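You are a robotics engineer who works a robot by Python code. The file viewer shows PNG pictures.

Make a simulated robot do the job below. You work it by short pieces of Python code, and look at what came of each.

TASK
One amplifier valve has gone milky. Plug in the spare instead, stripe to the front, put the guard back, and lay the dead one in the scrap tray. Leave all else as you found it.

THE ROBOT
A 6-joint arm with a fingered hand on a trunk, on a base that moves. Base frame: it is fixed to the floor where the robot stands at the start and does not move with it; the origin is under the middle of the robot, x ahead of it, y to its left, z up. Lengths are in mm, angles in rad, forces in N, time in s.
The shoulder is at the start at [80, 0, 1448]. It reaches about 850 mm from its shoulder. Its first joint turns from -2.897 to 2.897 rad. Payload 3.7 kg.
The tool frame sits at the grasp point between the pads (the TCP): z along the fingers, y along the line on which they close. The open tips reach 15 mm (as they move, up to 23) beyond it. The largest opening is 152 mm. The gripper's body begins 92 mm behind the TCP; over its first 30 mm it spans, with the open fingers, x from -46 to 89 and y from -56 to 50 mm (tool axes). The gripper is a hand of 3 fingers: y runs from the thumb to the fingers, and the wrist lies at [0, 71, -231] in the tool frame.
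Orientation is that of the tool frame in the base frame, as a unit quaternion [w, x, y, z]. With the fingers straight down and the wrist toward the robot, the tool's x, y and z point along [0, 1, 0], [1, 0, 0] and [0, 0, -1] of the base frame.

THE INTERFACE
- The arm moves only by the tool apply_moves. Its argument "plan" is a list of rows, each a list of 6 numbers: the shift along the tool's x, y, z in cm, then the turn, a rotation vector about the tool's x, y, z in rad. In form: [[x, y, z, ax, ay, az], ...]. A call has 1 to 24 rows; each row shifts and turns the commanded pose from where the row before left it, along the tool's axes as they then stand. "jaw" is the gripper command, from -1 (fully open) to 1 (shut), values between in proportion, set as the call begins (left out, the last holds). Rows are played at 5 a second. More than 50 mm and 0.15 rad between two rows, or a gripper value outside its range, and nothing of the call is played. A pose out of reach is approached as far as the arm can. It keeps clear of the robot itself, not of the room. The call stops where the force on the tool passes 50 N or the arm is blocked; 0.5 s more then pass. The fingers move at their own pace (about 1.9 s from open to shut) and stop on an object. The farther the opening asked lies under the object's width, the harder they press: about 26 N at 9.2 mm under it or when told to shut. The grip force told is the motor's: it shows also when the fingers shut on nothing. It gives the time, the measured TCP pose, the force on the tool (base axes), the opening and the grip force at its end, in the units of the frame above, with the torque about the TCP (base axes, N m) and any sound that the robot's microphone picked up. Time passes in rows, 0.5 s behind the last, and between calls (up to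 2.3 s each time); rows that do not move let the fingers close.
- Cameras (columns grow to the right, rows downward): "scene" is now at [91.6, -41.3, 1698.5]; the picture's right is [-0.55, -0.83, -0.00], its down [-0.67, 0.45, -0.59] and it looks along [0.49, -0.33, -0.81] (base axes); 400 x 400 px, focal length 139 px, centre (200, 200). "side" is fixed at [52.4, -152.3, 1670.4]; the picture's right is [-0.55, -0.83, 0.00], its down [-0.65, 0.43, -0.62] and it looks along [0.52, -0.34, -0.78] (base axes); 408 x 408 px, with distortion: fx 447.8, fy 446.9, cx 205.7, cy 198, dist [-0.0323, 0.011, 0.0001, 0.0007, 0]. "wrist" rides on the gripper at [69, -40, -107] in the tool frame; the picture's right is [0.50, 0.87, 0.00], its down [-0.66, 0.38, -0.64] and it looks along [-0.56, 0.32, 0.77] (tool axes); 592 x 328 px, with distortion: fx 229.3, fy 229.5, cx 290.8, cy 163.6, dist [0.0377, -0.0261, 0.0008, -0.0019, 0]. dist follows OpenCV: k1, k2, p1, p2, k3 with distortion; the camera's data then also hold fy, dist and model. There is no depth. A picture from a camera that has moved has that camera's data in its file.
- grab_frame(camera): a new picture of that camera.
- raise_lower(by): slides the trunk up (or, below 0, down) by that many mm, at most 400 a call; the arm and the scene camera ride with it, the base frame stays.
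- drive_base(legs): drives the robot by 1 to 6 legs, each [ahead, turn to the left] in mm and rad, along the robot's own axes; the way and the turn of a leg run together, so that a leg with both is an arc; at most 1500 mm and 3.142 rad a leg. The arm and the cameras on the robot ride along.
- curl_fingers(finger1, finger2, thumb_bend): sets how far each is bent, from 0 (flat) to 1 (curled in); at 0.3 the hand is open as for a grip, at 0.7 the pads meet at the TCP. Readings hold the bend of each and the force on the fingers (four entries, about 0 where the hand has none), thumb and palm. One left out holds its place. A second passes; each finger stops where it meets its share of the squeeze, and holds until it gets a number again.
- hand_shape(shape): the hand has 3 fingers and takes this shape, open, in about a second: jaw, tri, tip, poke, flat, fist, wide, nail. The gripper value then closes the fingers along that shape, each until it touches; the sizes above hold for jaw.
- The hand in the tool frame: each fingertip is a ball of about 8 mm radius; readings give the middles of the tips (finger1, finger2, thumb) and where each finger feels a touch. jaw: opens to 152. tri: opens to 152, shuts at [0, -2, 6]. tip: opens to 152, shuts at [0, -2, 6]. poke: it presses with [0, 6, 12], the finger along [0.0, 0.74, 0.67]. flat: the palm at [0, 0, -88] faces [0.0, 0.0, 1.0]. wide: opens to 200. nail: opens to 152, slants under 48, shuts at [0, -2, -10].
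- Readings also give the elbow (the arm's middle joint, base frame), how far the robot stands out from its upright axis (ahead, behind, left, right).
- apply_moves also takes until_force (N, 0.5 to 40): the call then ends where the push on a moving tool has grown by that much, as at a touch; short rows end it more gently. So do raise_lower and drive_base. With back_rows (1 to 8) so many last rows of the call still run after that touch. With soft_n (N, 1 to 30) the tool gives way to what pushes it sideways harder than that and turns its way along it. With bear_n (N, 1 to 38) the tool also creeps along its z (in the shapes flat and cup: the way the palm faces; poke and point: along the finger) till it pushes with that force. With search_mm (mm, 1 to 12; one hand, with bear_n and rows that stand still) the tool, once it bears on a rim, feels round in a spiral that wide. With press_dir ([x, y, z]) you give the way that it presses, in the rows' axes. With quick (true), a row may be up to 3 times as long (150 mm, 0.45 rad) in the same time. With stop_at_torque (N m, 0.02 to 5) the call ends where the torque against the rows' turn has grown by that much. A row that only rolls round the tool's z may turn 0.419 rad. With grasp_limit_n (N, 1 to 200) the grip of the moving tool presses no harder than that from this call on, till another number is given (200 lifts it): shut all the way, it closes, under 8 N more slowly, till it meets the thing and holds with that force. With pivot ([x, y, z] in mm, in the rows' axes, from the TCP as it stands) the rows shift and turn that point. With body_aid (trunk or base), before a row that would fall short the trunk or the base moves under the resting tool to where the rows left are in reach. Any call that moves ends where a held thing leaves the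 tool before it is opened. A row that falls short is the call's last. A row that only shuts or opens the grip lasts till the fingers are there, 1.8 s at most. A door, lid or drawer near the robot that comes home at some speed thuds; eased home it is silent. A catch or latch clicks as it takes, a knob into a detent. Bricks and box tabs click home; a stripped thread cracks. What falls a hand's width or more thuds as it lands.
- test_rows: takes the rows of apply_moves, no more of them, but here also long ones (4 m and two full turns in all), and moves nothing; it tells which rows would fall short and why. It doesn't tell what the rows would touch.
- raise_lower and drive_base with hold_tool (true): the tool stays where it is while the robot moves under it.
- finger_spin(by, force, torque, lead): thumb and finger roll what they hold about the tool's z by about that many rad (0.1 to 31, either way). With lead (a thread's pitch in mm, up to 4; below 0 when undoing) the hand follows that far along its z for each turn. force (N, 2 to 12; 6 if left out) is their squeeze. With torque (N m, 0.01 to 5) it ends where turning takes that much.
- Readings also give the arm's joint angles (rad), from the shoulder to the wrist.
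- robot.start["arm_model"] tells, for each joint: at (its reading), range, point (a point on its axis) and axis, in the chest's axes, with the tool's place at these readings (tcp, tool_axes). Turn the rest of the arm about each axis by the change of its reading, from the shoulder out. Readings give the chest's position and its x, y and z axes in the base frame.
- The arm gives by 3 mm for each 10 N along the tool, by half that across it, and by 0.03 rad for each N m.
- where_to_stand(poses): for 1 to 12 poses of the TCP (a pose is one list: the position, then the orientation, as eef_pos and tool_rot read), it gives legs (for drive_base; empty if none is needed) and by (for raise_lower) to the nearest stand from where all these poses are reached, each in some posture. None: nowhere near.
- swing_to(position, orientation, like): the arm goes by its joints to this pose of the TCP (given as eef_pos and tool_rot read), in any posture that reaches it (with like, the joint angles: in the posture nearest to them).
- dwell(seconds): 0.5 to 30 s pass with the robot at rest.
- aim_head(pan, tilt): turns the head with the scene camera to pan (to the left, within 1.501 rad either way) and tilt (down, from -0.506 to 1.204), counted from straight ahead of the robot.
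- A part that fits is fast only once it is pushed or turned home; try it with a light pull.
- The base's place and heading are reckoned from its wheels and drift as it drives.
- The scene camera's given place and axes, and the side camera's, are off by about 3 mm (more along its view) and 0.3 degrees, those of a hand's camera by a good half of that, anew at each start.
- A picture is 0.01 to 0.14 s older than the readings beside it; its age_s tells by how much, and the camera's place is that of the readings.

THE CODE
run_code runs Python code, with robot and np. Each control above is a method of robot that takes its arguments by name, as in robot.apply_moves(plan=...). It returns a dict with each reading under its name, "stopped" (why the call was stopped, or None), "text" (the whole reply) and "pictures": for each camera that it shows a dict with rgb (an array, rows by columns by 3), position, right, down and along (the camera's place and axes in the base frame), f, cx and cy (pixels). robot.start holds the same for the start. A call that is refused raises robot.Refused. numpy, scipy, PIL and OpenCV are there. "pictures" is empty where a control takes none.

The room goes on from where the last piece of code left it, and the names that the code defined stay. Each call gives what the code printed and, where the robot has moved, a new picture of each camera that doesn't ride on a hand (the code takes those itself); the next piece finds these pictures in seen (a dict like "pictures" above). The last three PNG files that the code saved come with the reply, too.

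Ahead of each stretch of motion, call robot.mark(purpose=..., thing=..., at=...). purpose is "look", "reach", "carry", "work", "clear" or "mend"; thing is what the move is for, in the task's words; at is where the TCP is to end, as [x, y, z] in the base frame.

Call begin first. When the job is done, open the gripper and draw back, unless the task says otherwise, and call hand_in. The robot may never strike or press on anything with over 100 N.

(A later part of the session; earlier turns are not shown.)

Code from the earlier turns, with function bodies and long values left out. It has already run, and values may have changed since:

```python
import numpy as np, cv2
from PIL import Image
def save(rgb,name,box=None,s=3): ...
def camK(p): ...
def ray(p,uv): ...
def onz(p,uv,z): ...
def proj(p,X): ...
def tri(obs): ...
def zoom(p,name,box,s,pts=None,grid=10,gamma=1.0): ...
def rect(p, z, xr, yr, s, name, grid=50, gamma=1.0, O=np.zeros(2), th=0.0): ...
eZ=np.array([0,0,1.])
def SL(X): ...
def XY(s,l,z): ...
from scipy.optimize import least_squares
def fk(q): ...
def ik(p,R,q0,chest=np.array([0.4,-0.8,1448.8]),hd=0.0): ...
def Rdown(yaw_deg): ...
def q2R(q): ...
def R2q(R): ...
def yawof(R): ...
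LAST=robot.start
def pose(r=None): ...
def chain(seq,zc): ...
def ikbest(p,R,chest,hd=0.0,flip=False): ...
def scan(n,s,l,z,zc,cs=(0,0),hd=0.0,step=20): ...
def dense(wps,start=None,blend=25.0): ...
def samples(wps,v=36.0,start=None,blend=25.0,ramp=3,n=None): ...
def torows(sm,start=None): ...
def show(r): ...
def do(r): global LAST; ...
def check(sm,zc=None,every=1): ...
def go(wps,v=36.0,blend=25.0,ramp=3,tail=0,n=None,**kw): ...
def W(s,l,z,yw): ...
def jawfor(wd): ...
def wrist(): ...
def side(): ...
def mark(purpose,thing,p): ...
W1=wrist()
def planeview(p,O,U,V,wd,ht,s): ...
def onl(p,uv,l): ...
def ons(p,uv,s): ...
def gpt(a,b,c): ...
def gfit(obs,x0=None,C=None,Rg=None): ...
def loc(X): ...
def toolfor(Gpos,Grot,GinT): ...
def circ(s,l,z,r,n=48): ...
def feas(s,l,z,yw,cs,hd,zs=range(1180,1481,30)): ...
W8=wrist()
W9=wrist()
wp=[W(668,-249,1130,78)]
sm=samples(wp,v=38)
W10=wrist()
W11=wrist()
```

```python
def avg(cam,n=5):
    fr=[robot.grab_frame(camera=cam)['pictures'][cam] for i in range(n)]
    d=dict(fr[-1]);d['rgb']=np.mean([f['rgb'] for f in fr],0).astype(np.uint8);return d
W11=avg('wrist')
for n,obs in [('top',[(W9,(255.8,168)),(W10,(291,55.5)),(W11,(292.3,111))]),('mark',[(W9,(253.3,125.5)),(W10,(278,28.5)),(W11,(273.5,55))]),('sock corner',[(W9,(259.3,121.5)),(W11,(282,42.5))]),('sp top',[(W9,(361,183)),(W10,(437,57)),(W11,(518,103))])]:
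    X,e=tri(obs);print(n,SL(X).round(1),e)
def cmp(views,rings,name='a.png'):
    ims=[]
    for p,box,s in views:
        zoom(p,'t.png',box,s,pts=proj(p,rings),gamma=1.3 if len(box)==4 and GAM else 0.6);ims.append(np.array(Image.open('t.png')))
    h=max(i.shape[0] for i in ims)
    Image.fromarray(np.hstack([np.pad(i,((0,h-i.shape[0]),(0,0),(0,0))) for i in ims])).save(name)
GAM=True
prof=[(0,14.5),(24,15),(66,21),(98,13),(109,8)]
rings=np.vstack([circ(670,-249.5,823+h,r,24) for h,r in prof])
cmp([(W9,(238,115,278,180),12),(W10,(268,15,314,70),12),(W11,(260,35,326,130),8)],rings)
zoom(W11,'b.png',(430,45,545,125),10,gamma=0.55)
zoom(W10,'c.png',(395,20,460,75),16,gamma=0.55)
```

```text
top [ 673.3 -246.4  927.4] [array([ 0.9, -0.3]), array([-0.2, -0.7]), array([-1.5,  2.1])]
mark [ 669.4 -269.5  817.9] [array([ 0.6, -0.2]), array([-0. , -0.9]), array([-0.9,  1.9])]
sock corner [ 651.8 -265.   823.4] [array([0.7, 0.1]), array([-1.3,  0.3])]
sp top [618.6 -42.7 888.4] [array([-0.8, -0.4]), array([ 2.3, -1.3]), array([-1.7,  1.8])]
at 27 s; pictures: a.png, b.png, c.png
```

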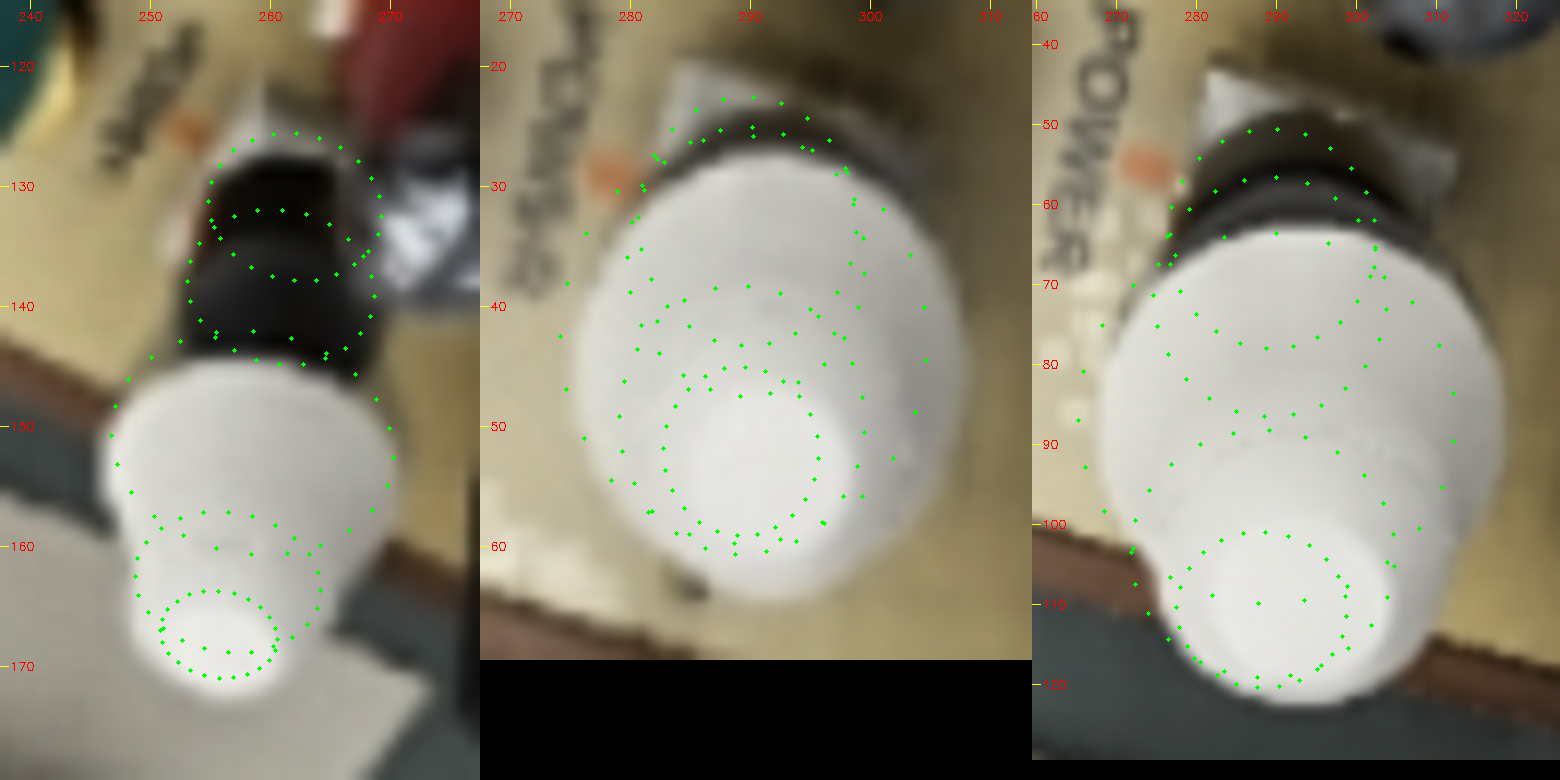

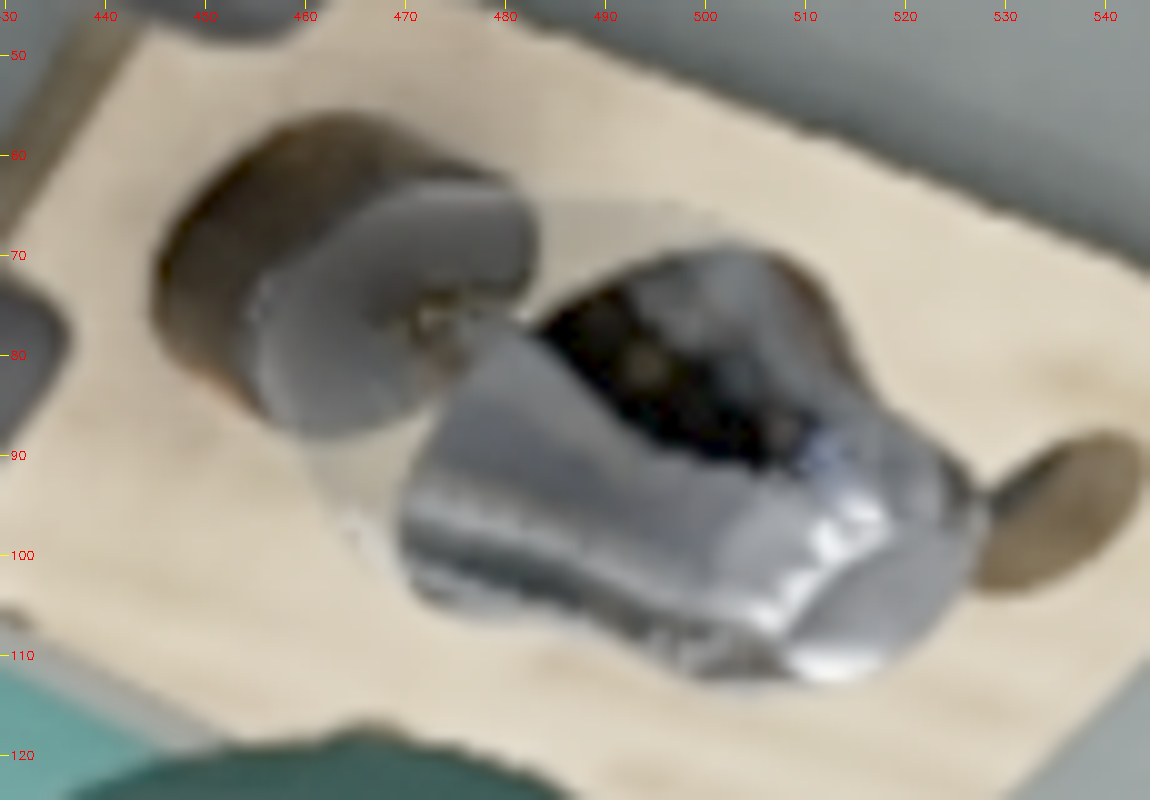

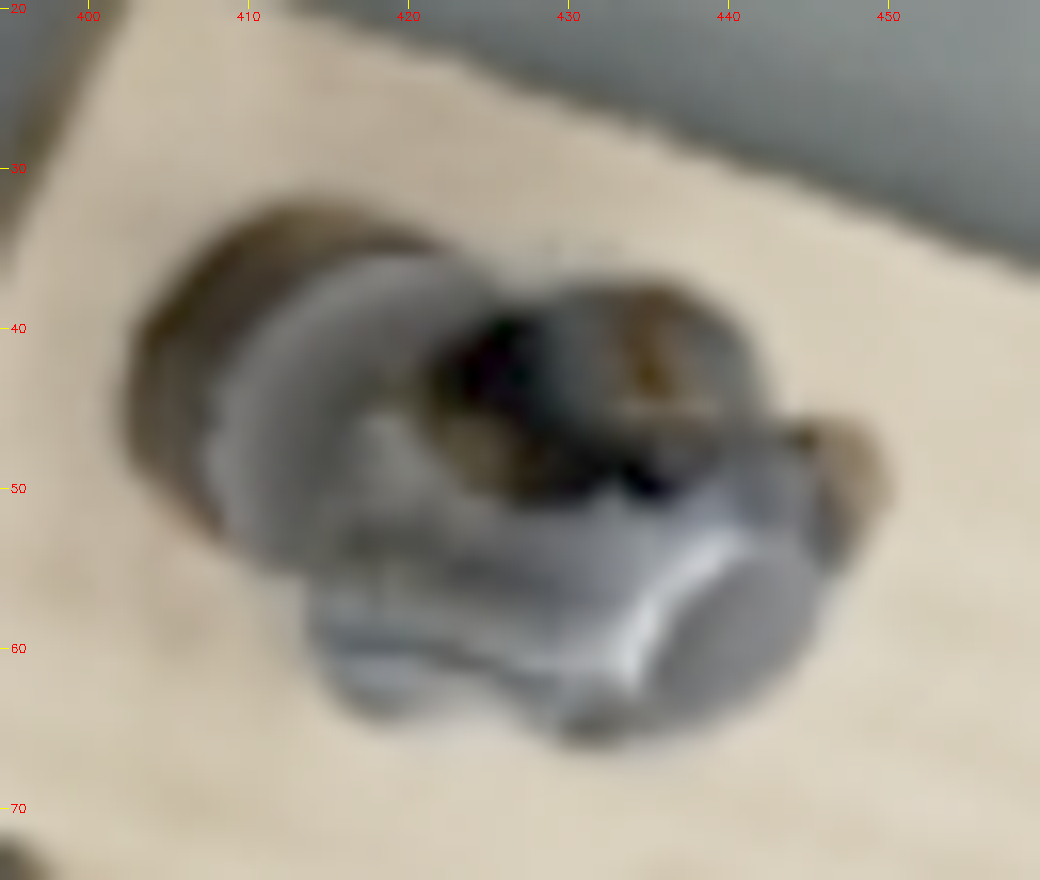

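```python
tg=W(670,-246.8,892,78)
mark('reach','milky valve',tg[0])
r=go([tg],v=22,ramp=2)
W12=avg('wrist');zoom(W12,'a.png',(0,0,592,328),2.6,grid=20,gamma=0.8)
prof=[(0,14.5),(24,15),(66.5,22.2),(98,13.5),(109,9)]
rings=np.vstack([circ(670,-246.8,823+h,r_,24) for h,r_ in prof])
cmp([(W12,(220,50,360,260),5),(W11,(260,35,326,130),8)],rings,'b.png')
```

```text
t 28.7 stop None | SL [ 668.8 -246.8  887.8] yaw 77.9 tilt 0.4 | F [-0.2, -0.2, 0.7] T [-0.01, -0.03, -0.04] w 63.9 g 0.0
   q [-0.112, 0.937, 0.0, 0.749, -0.691, -1.625, -1.688] chest [64.6, -23.1, 1298.2] tips [[34.6, 19.7, 6.5], [-34.6, 19.8, 5.9], [-0.5, -41.3, 5.8]] ff [0.1, 0.0, 0.0, 0.0, 0.1, 0.1]
    {"joints allow a turn about the tool's z of": [0.175, -1.222]}
at 29 s; pictures: scene, side, a.png, t.png, b.png
```

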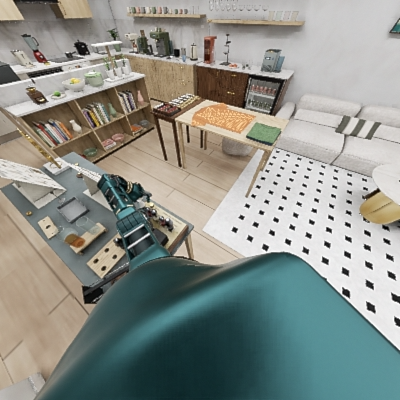

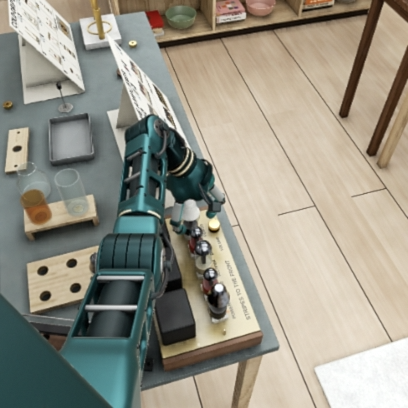

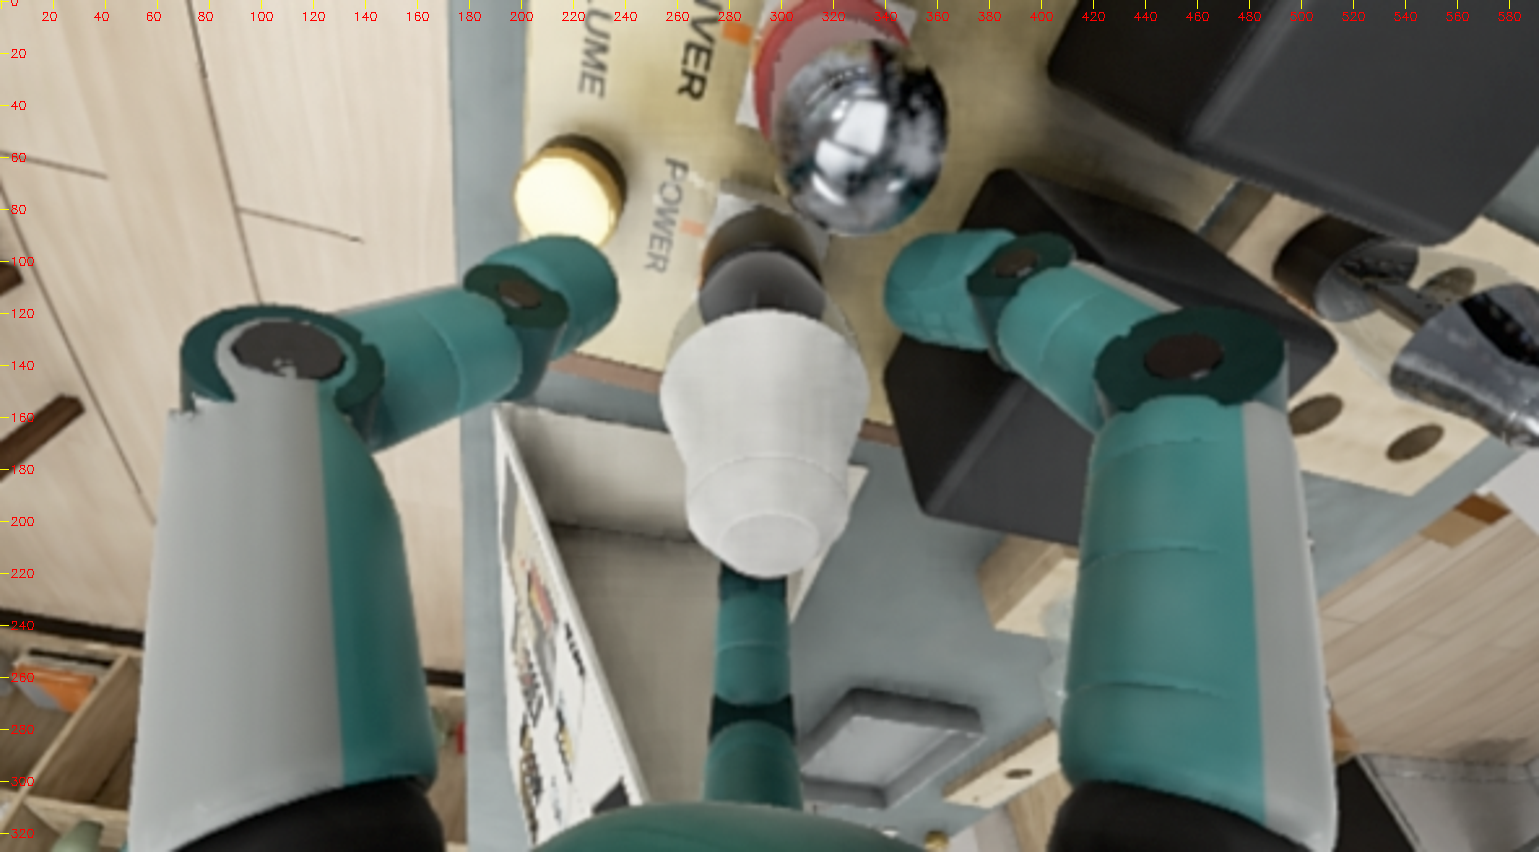

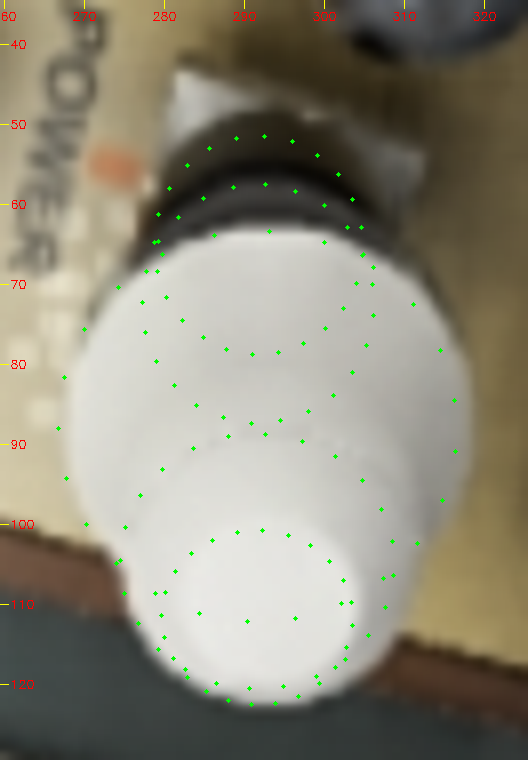

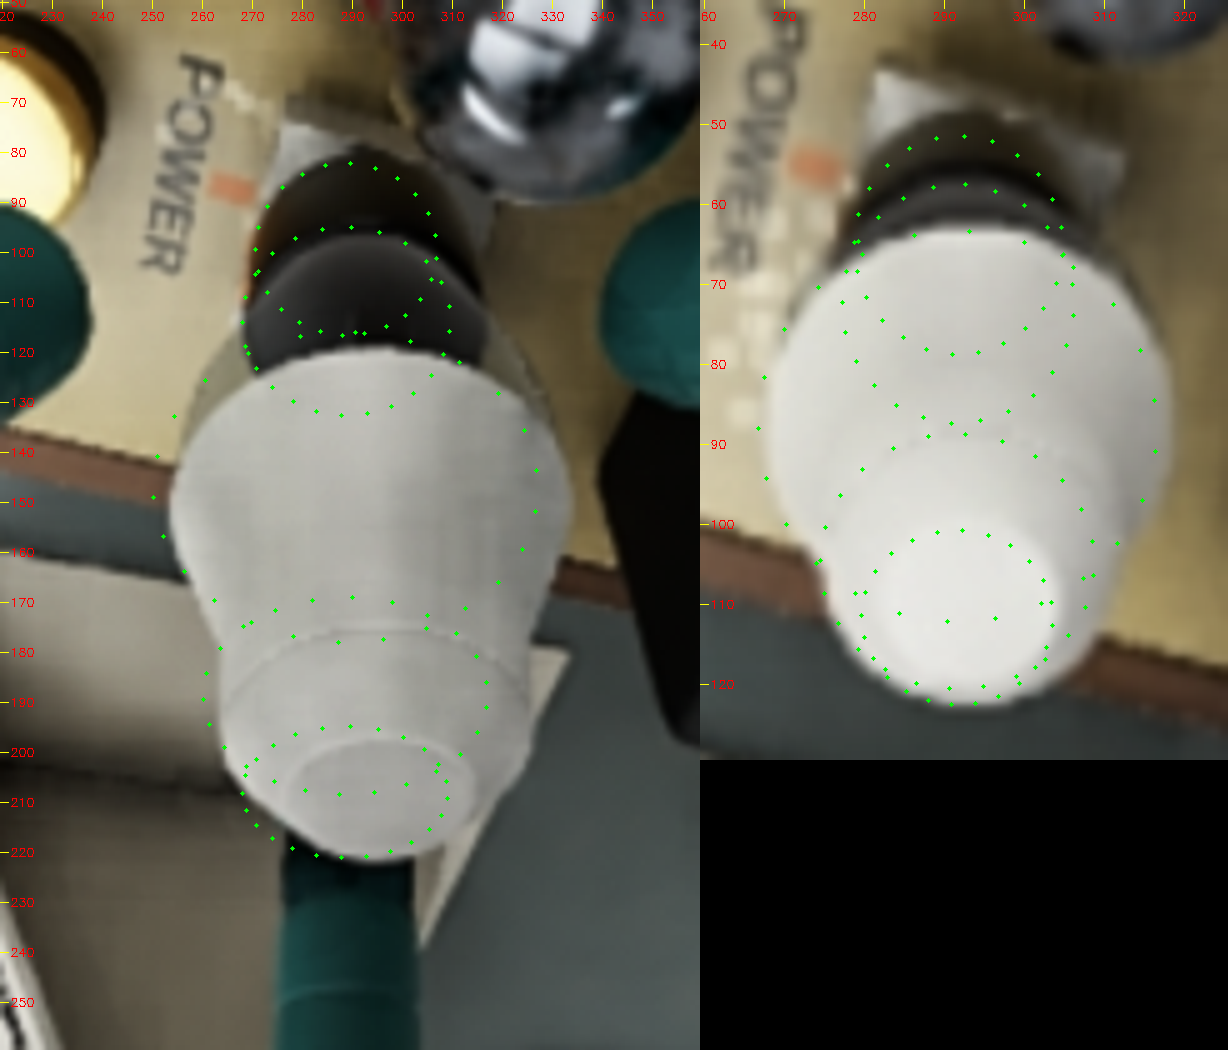

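```python
p,R=pose()
tgp=p+XY(0.5,2.7,2.5)
mark('reach','milky valve',tgp)
rows=torows([(p+(tgp-p)*0.6,R),(tgp,R)])+[[0.]*6]*4
r=do(robot.apply_moves(plan=rows,jaw=1.0,grasp_limit_n=20))
W13=avg('wrist');zoom(W13,'a.png',(0,0,592,328),2.6,grid=20,gamma=0.8)
```

```text
t 31.0 stop None | SL [ 670.3 -243.7  892.7] yaw 78.2 tilt 0.3 | F [-0.4, -1.8, 0.3] T [-0.07, 0.01, 0.06] w 40.2 g 20.3
   q [-0.119, 0.934, 0.0, 0.768, -0.693, -1.639, -1.691] chest [66.4, -24.7, 1298.3] tips [[24.6, 14.3, 5.6], [-21.0, 11.8, 6.1], [-0.5, -28.1, 4.7]] ff [16.8, 17.3, 0.0, 0.0, 18.2, 0.0]
    {'mean force': [0.03, -0.59, 0.08], 'touch': [[19.7, 11.7, 5.0], [-17.2, 10.2, 5.4], [1.4, -23.0, 5.8]], "joints allow a turn about the tool's z of": [0.175, -1.222]}
at 31 s; pictures: scene, side, a.png
```

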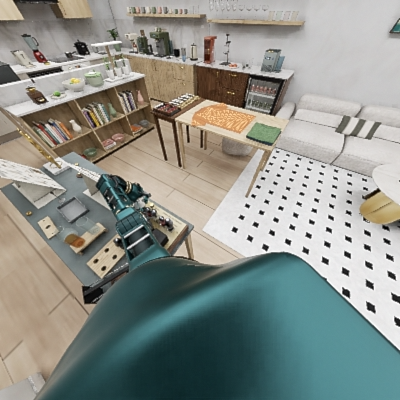

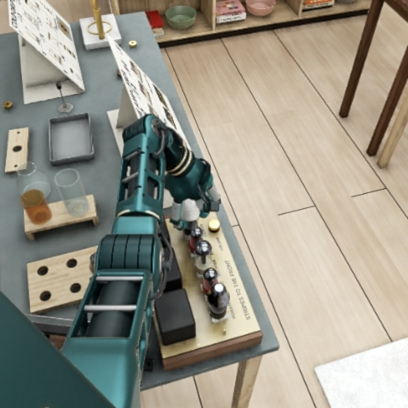

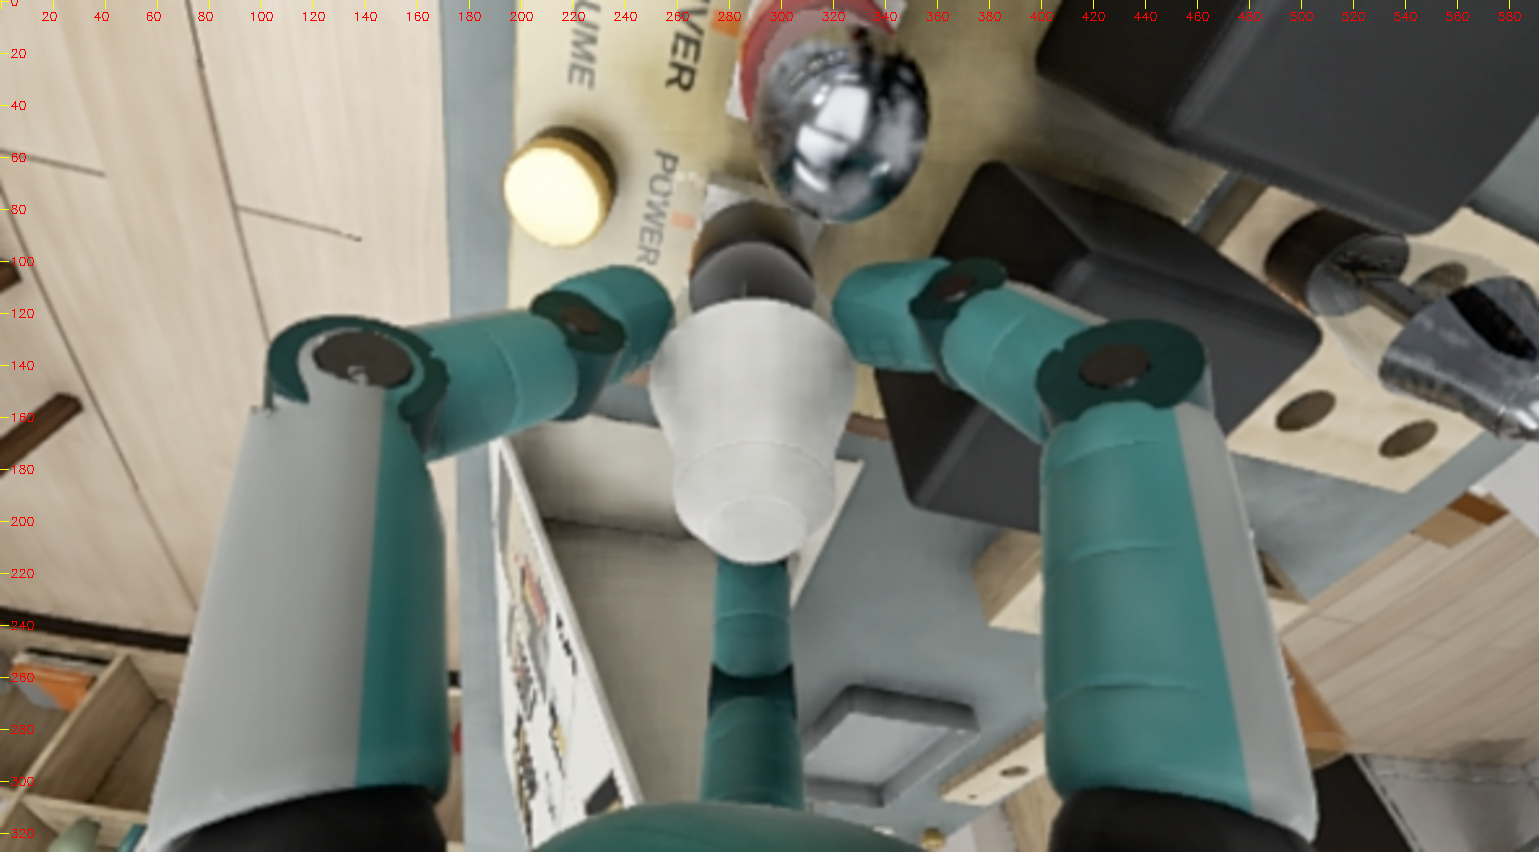

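```python
SEAT=pose();SEATr=LAST
p,R=pose()
mark('work','milky valve',p+[0,0,32])
r=go([(p+[0,0,32],R)],v=5,ramp=2,until_force=35)
print(r['text'][:200])
W14=avg('wrist');zoom(W14,'a.png',(0,0,592,328),2.6,grid=20,gamma=0.8)
zoom(side(),'b.png',(150,160,250,260),8,gamma=0.8)
```

```text
t 33.9 stop None | SL [ 669.6 -244.7  924. ] yaw 77.9 tilt 0.5 | F [0.5, -0.9, 0.0] T [0.03, 0.02, 0.0] w 37.8 g 20.1
   q [-0.117, 0.944, 0.0, 0.869, -0.7, -1.724, -1.765] chest [66.1, -24.2, 1298.3] tips [[24.6, 14.3, 5.6], [-16.8, 11.1, 4.4], [-0.1, -23.6, 4.8]] ff [17.2, 13.2, 0.0, 0.1, 13.5, 0.0]
    {'touch': [[19.0, 10.9, 6.8], [-12.5, 8.1, 7.2], [1.7, -20.1, 6.9]], "joints allow a turn about the tool's z of": [0.349, -1.222], 'heard': 'pop'}
time: 33.9
eef_pos: [564.3, -435.7, 924.0]
tool_rot: [0.001, 0.256, 0.967, 0.004]
contact_force: [0.5, -0.9, 0.0]
torque: [0.03, 0.02, 0.0]
width: 37.8
grip_force: 20.1
shape: jaw
bend: [0.6, 0.65, 0.
at 34 s; pictures: scene, side, a.png, b.png
```

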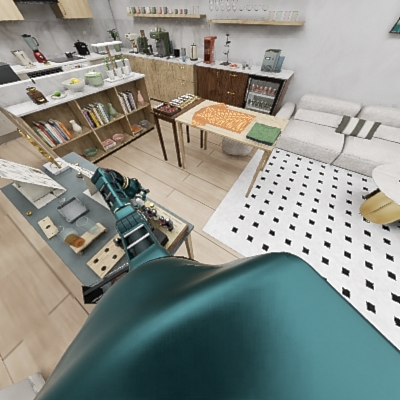

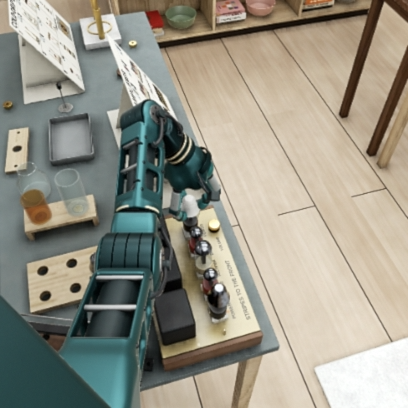

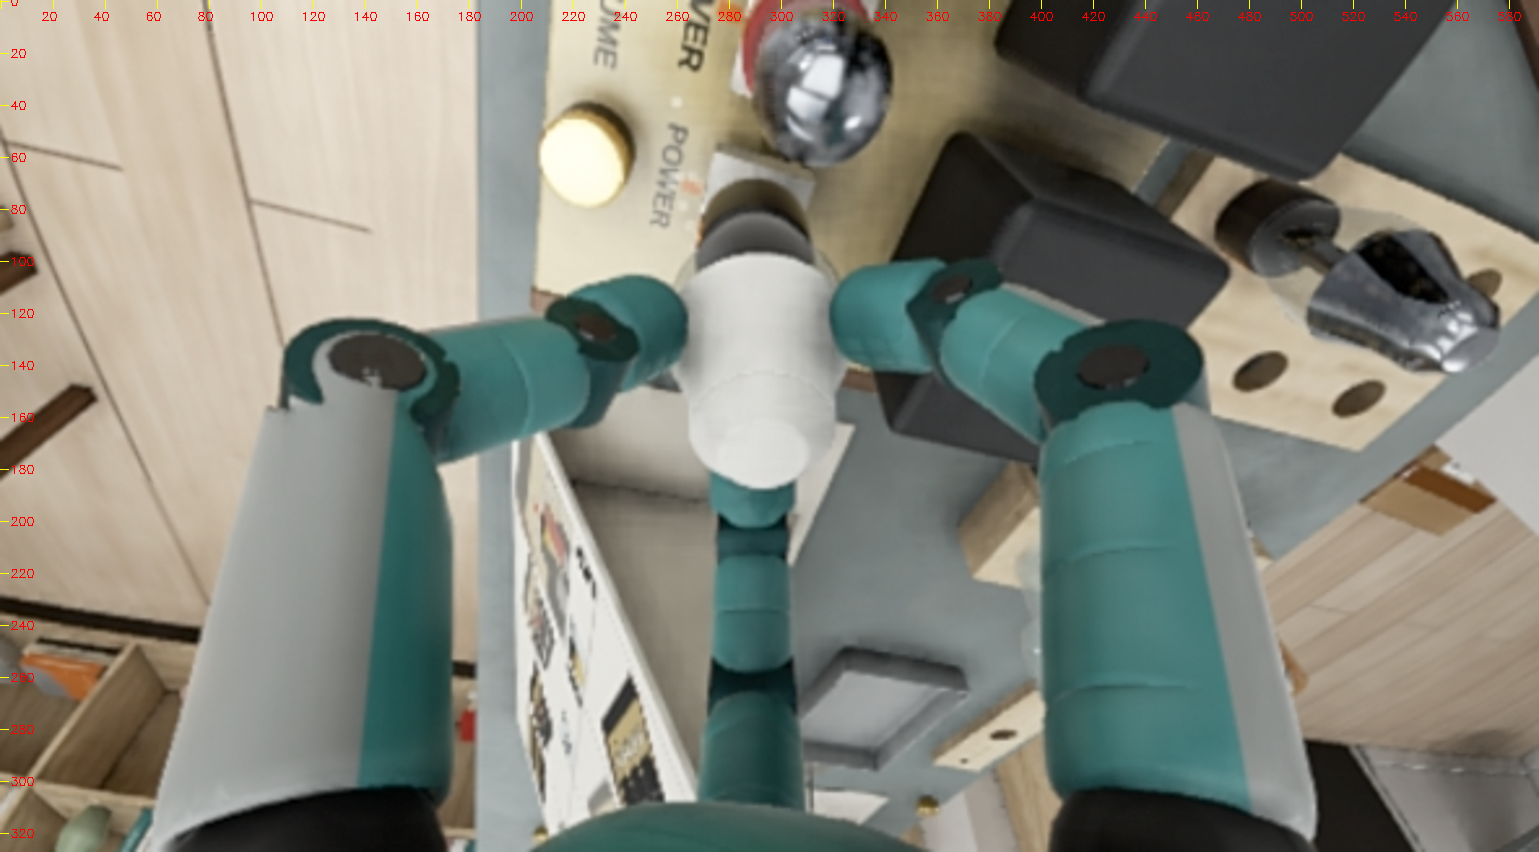

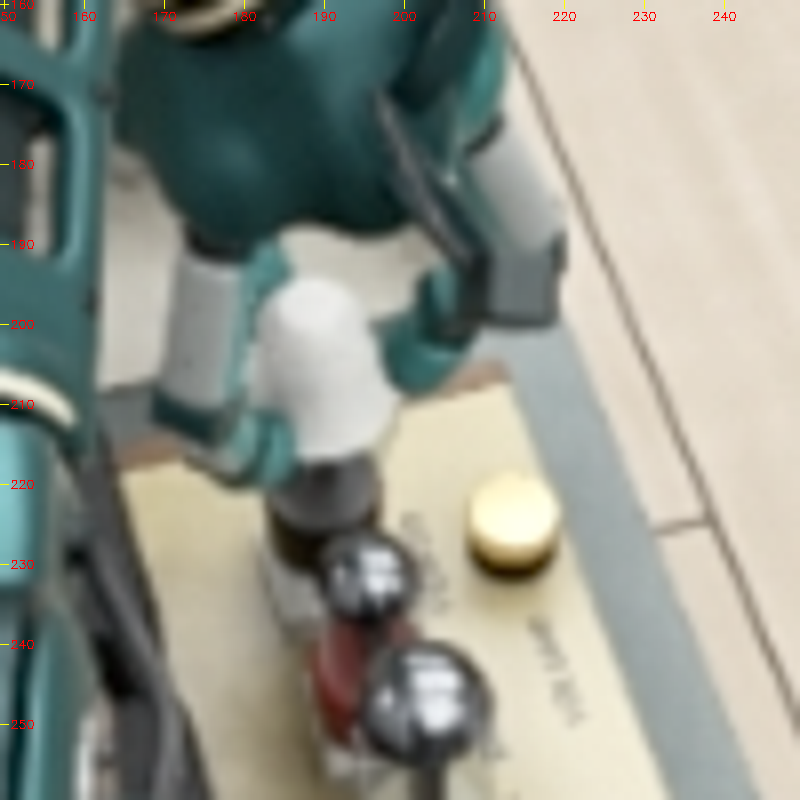

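```python
def zoomc(p,box,s,gamma=1.0,pts=None,grid=10):
    zoom(p,'/tmp/t.png',box,s,pts=pts,gamma=gamma,grid=grid);return np.array(Image.open('/tmp/t.png'))
def hst(ims,name):
    h=max(i.shape[0] for i in ims)
    Image.fromarray(np.hstack([np.pad(i,((0,h-i.shape[0]),(0,0),(0,0))) for i in ims])).save(name)
hst([zoomc(W13,(240,60,340,225),7,0.9),zoomc(W14,(240,50,340,215),7,0.9)],'a.png')
W14b=avg('wrist')
print(np.abs(W14b['rgb'][60:190,260:325].astype(float)-W14['rgb'][60:190,260:325]).mean())
```

```text
5.524023668639053
at 34 s; pictures: t.png, a.png
```

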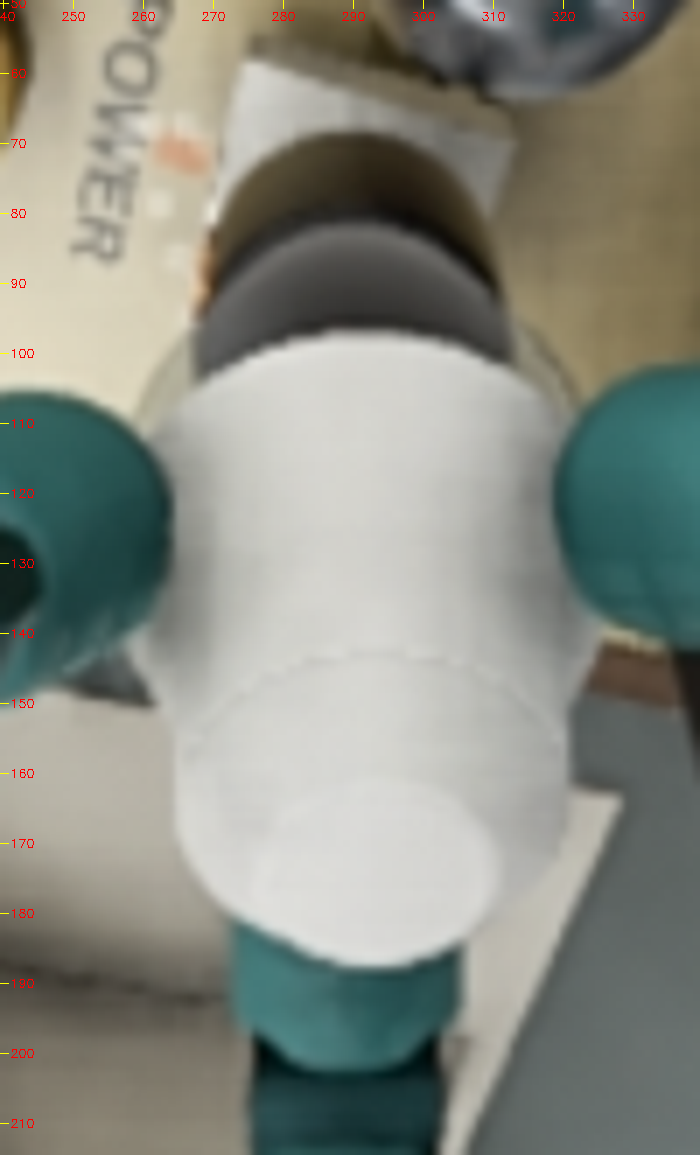

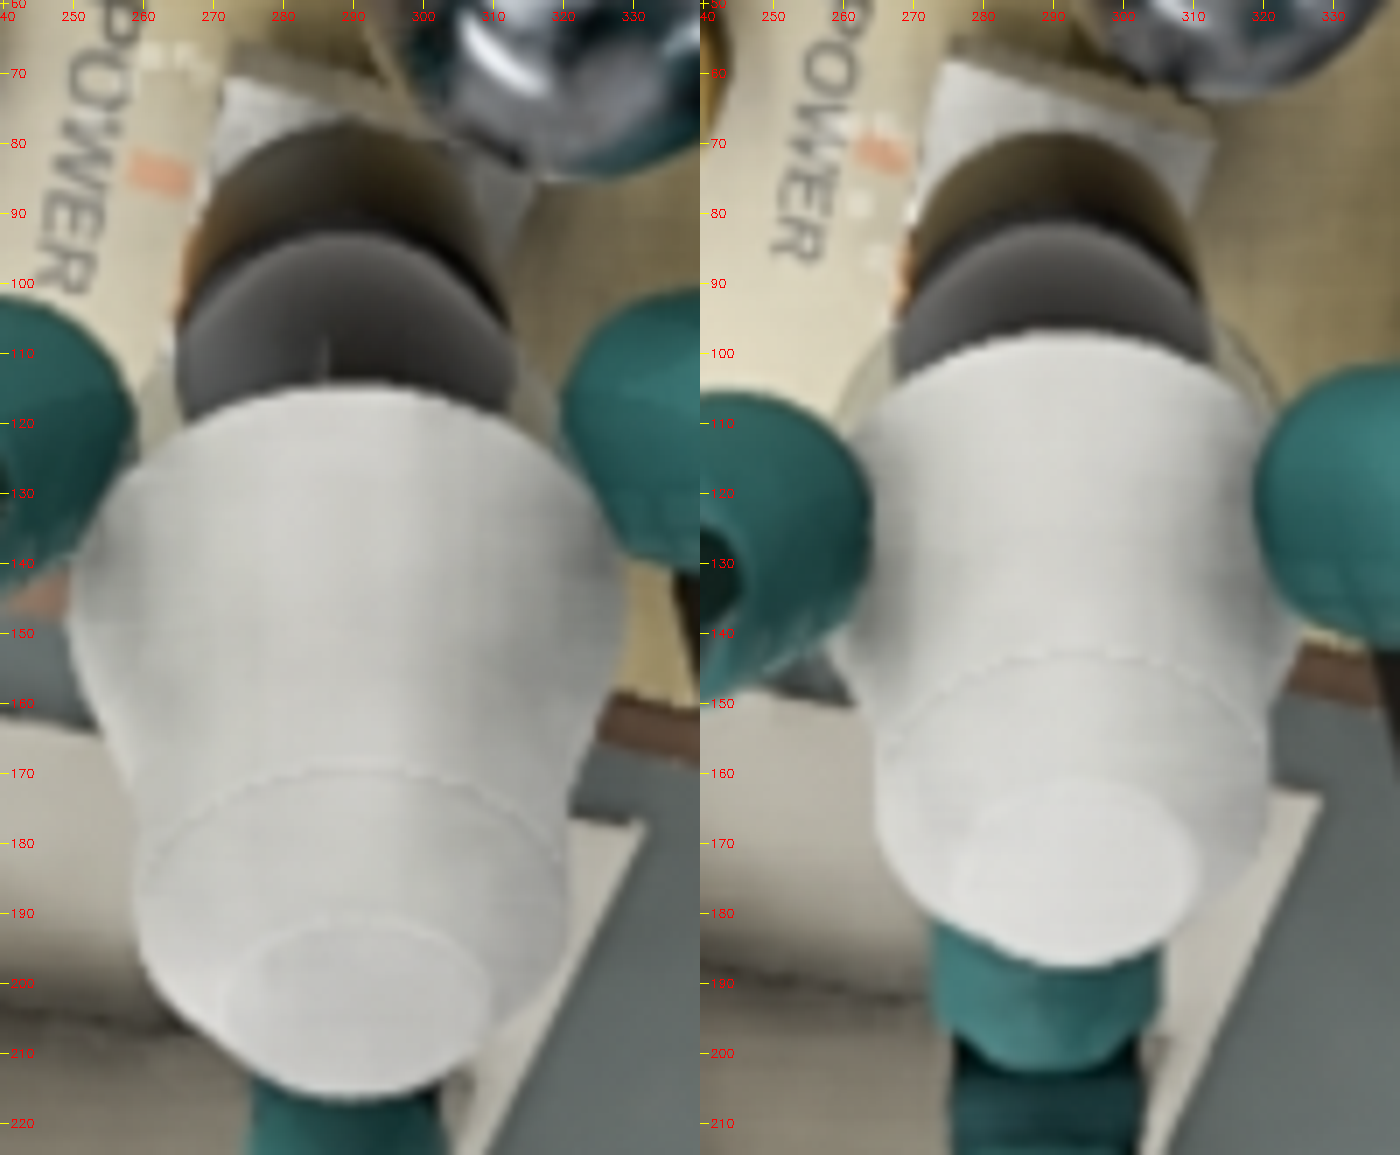

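```python
ang=np.linspace(0,2*np.pi,120,endpoint=False)
def ringext(p,c,ax,r):
    e1=np.cross(ax,[1,0,0.3]);e1/=np.linalg.norm(e1);e2=np.cross(ax,e1)
    uv=proj(p,c+r*(np.cos(ang)[:,None]*e1+np.sin(ang)[:,None]*e2))
    return np.array([uv[:,0].min(),uv[:,0].max(),uv[:,1].min(),uv[:,1].max()])
N=np.nan
O13=np.array([[N,N,77,N],[264.5,313.5,92.3,N],[250,329.5,114.3,N],[259.5,321,169,N],[271.5,309.5,191,216.5]])
O12=np.array([[N,N,78.5,N],[268,317,96.3,N],[253.7,333.7,119,N],[264,326,175.5,N],[278,314.5,197.2,221.5]])
O11=np.array([[N,N,48.3,N],[N,N,55.7,N],[267.7,318.5,62.5,N],[N,N,N,N],[281,304.3,99.5,N]])
O14=np.array([[N,N,68.3,N],[267,313.5,81.3,N],[N,N,96.5,N],[265,321,142.3,N],[275.5,310.5,160.7,187.5]])
def f(x):
    zs=x[2:7];rs=x[7:12];res=[]
    for k,(p,O) in enumerate([(W13,O13),(W12,O12),(W11,O11)]):
        off=np.zeros(3) if k==0 else x[12+3*(k-1):15+3*(k-1)]
        for i in range(5):
            d=ringext(p,XY(x[0],x[1],zs[i])+off,eZ,rs[i])-O[i];res+=list(d[~np.isnan(d)])
    res+=list(x[12:]/1.5)+[(rs[0]-rs[1])*1.0]
    return np.array(res)
r_=least_squares(f,np.r_[669,-244,823,847,889,921,932,16,16.5,22.5,14.5,8,np.zeros(6)])
print(r_.x.round(1),r_.fun.round(1))
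VZ=r_.x[2:7]-r_.x[2];VR=r_.x[7:12];SOCK=r_.x[:3].copy()
def vfit(p,O,c0,w=0.15):
    def f(x):
        ax=XY(x[3],x[4],1);ax/=np.linalg.norm(ax);res=[]
        for i in range(5):
            d=ringext(p,XY(*x[:3])+ax*VZ[i],ax,VR[i])-O[i];res+=list(d[~np.isnan(d)])
        return np.array(res+[x[3]*57*w,x[4]*57*w])
    r=least_squares(f,np.r_[c0,0,0],x_scale=[1,1,1,.01,.01])
    print('bottom',r.x[:3].round(1),'lean s,l deg',np.degrees(r.x[3:]).round(1),'res',r.fun.round(1))
    ax=XY(r.x[3],r.x[4],1);return XY(*r.x[:3]),ax/np.linalg.norm(ax)
b13,a13=vfit(W13,O13,SOCK);b14,a14=vfit(W14,O14,SOCK+[0,0,13])
p,R=SEAT;print('seat in tool',R.T@(b13-p));p,R=pose();print('now in tool',R.T@(b14-p),R.T@a14)
```

```text
[ 666.7 -245.   830.2  858.9  897.   928.3  935.1   16.3   16.5   21.7
   13.6    8.    -0.4    0.2    0.    -0.7   -1.7   -0. ] [-0.7  0.8  0.8  0.1 -0.   0.2 -0.1 -0.4 -0.2  0.3 -0.4 -0.5  0.3 -0.4
  0.8  0.5  0.5 -0.3  0.3  0.2 -0.   0.3  0.1 -0.3 -1.5  0.   0.1 -0.
 -0.3  0.2 -0.1 -0.3  0.1  1.2 -0.4  0.1 -0.3  0.1  0.  -0.5 -1.1 -0.
 -0.2]
bottom [ 667.3 -245.6  830.3] lean s,l deg [-0.4  0.4] res [-0.2  0.1  0.1  0.5 -0.3  0.  -0.1 -0.1  0.2  0.1 -0.   0.   0.1 -0.4
 -0.1  0.1]
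bottom [ 666.2 -246.4  850.6] lean s,l deg [-1.7  0.4] res [ 0.1  0.3 -0.3 -0.  -0.  -0.5  0.  -0.4  0.4 -0.   0.6 -0.2 -0.3  0.1]
seat in tool [ 2.48  -2.779 62.368]
now in tool [ 2.99  -3.034 73.347] [ 0.031  0.008 -0.999]
at 34 s; pictures: none, as the robot has not moved
```

```python
p,R=pose();VinT=(R.T@(b14-p),R.T@a14)
mark('carry','dead valve',XY(684,93,850))
r=go([(p+XY(2,6,72),R)],v=24,ramp=2)
W15=avg('wrist');zoom(W15,'a.png',(0,0,592,328),2.6,grid=20,gamma=0.8)
hst([zoomc(W15,(245,20,335,195),7,0.9),zoomc(W15,(430,40,530,125),9,0.55)],'b.png')
```

```text
t 35.4 stop None | SL [ 671.8 -239.6  996. ] yaw 78.1 tilt 0.5 | F [-0.8, -0.7, -0.5] T [0.0, 0.01, -0.04] w 38.0 g 20.4
   q [-0.127, 1.014, 0.0, 0.993, -0.733, -1.88, -1.888] chest [66.1, -24.2, 1298.3] tips [[24.6, 14.3, 5.6], [-16.7, 10.4, 5.2], [0.0, -24.7, 5.3]] ff [17.9, 12.9, 0.0, 0.0, 13.5, 0.0]
    {'touch': [[19.1, 11.1, 6.7], [-12.6, 8.2, 7.6], [1.0, -19.8, 7.0]], "joints allow a turn about the tool's z of": [0.524, -1.222]}
at 35 s; pictures: scene, side, a.png, t.png, b.png
```

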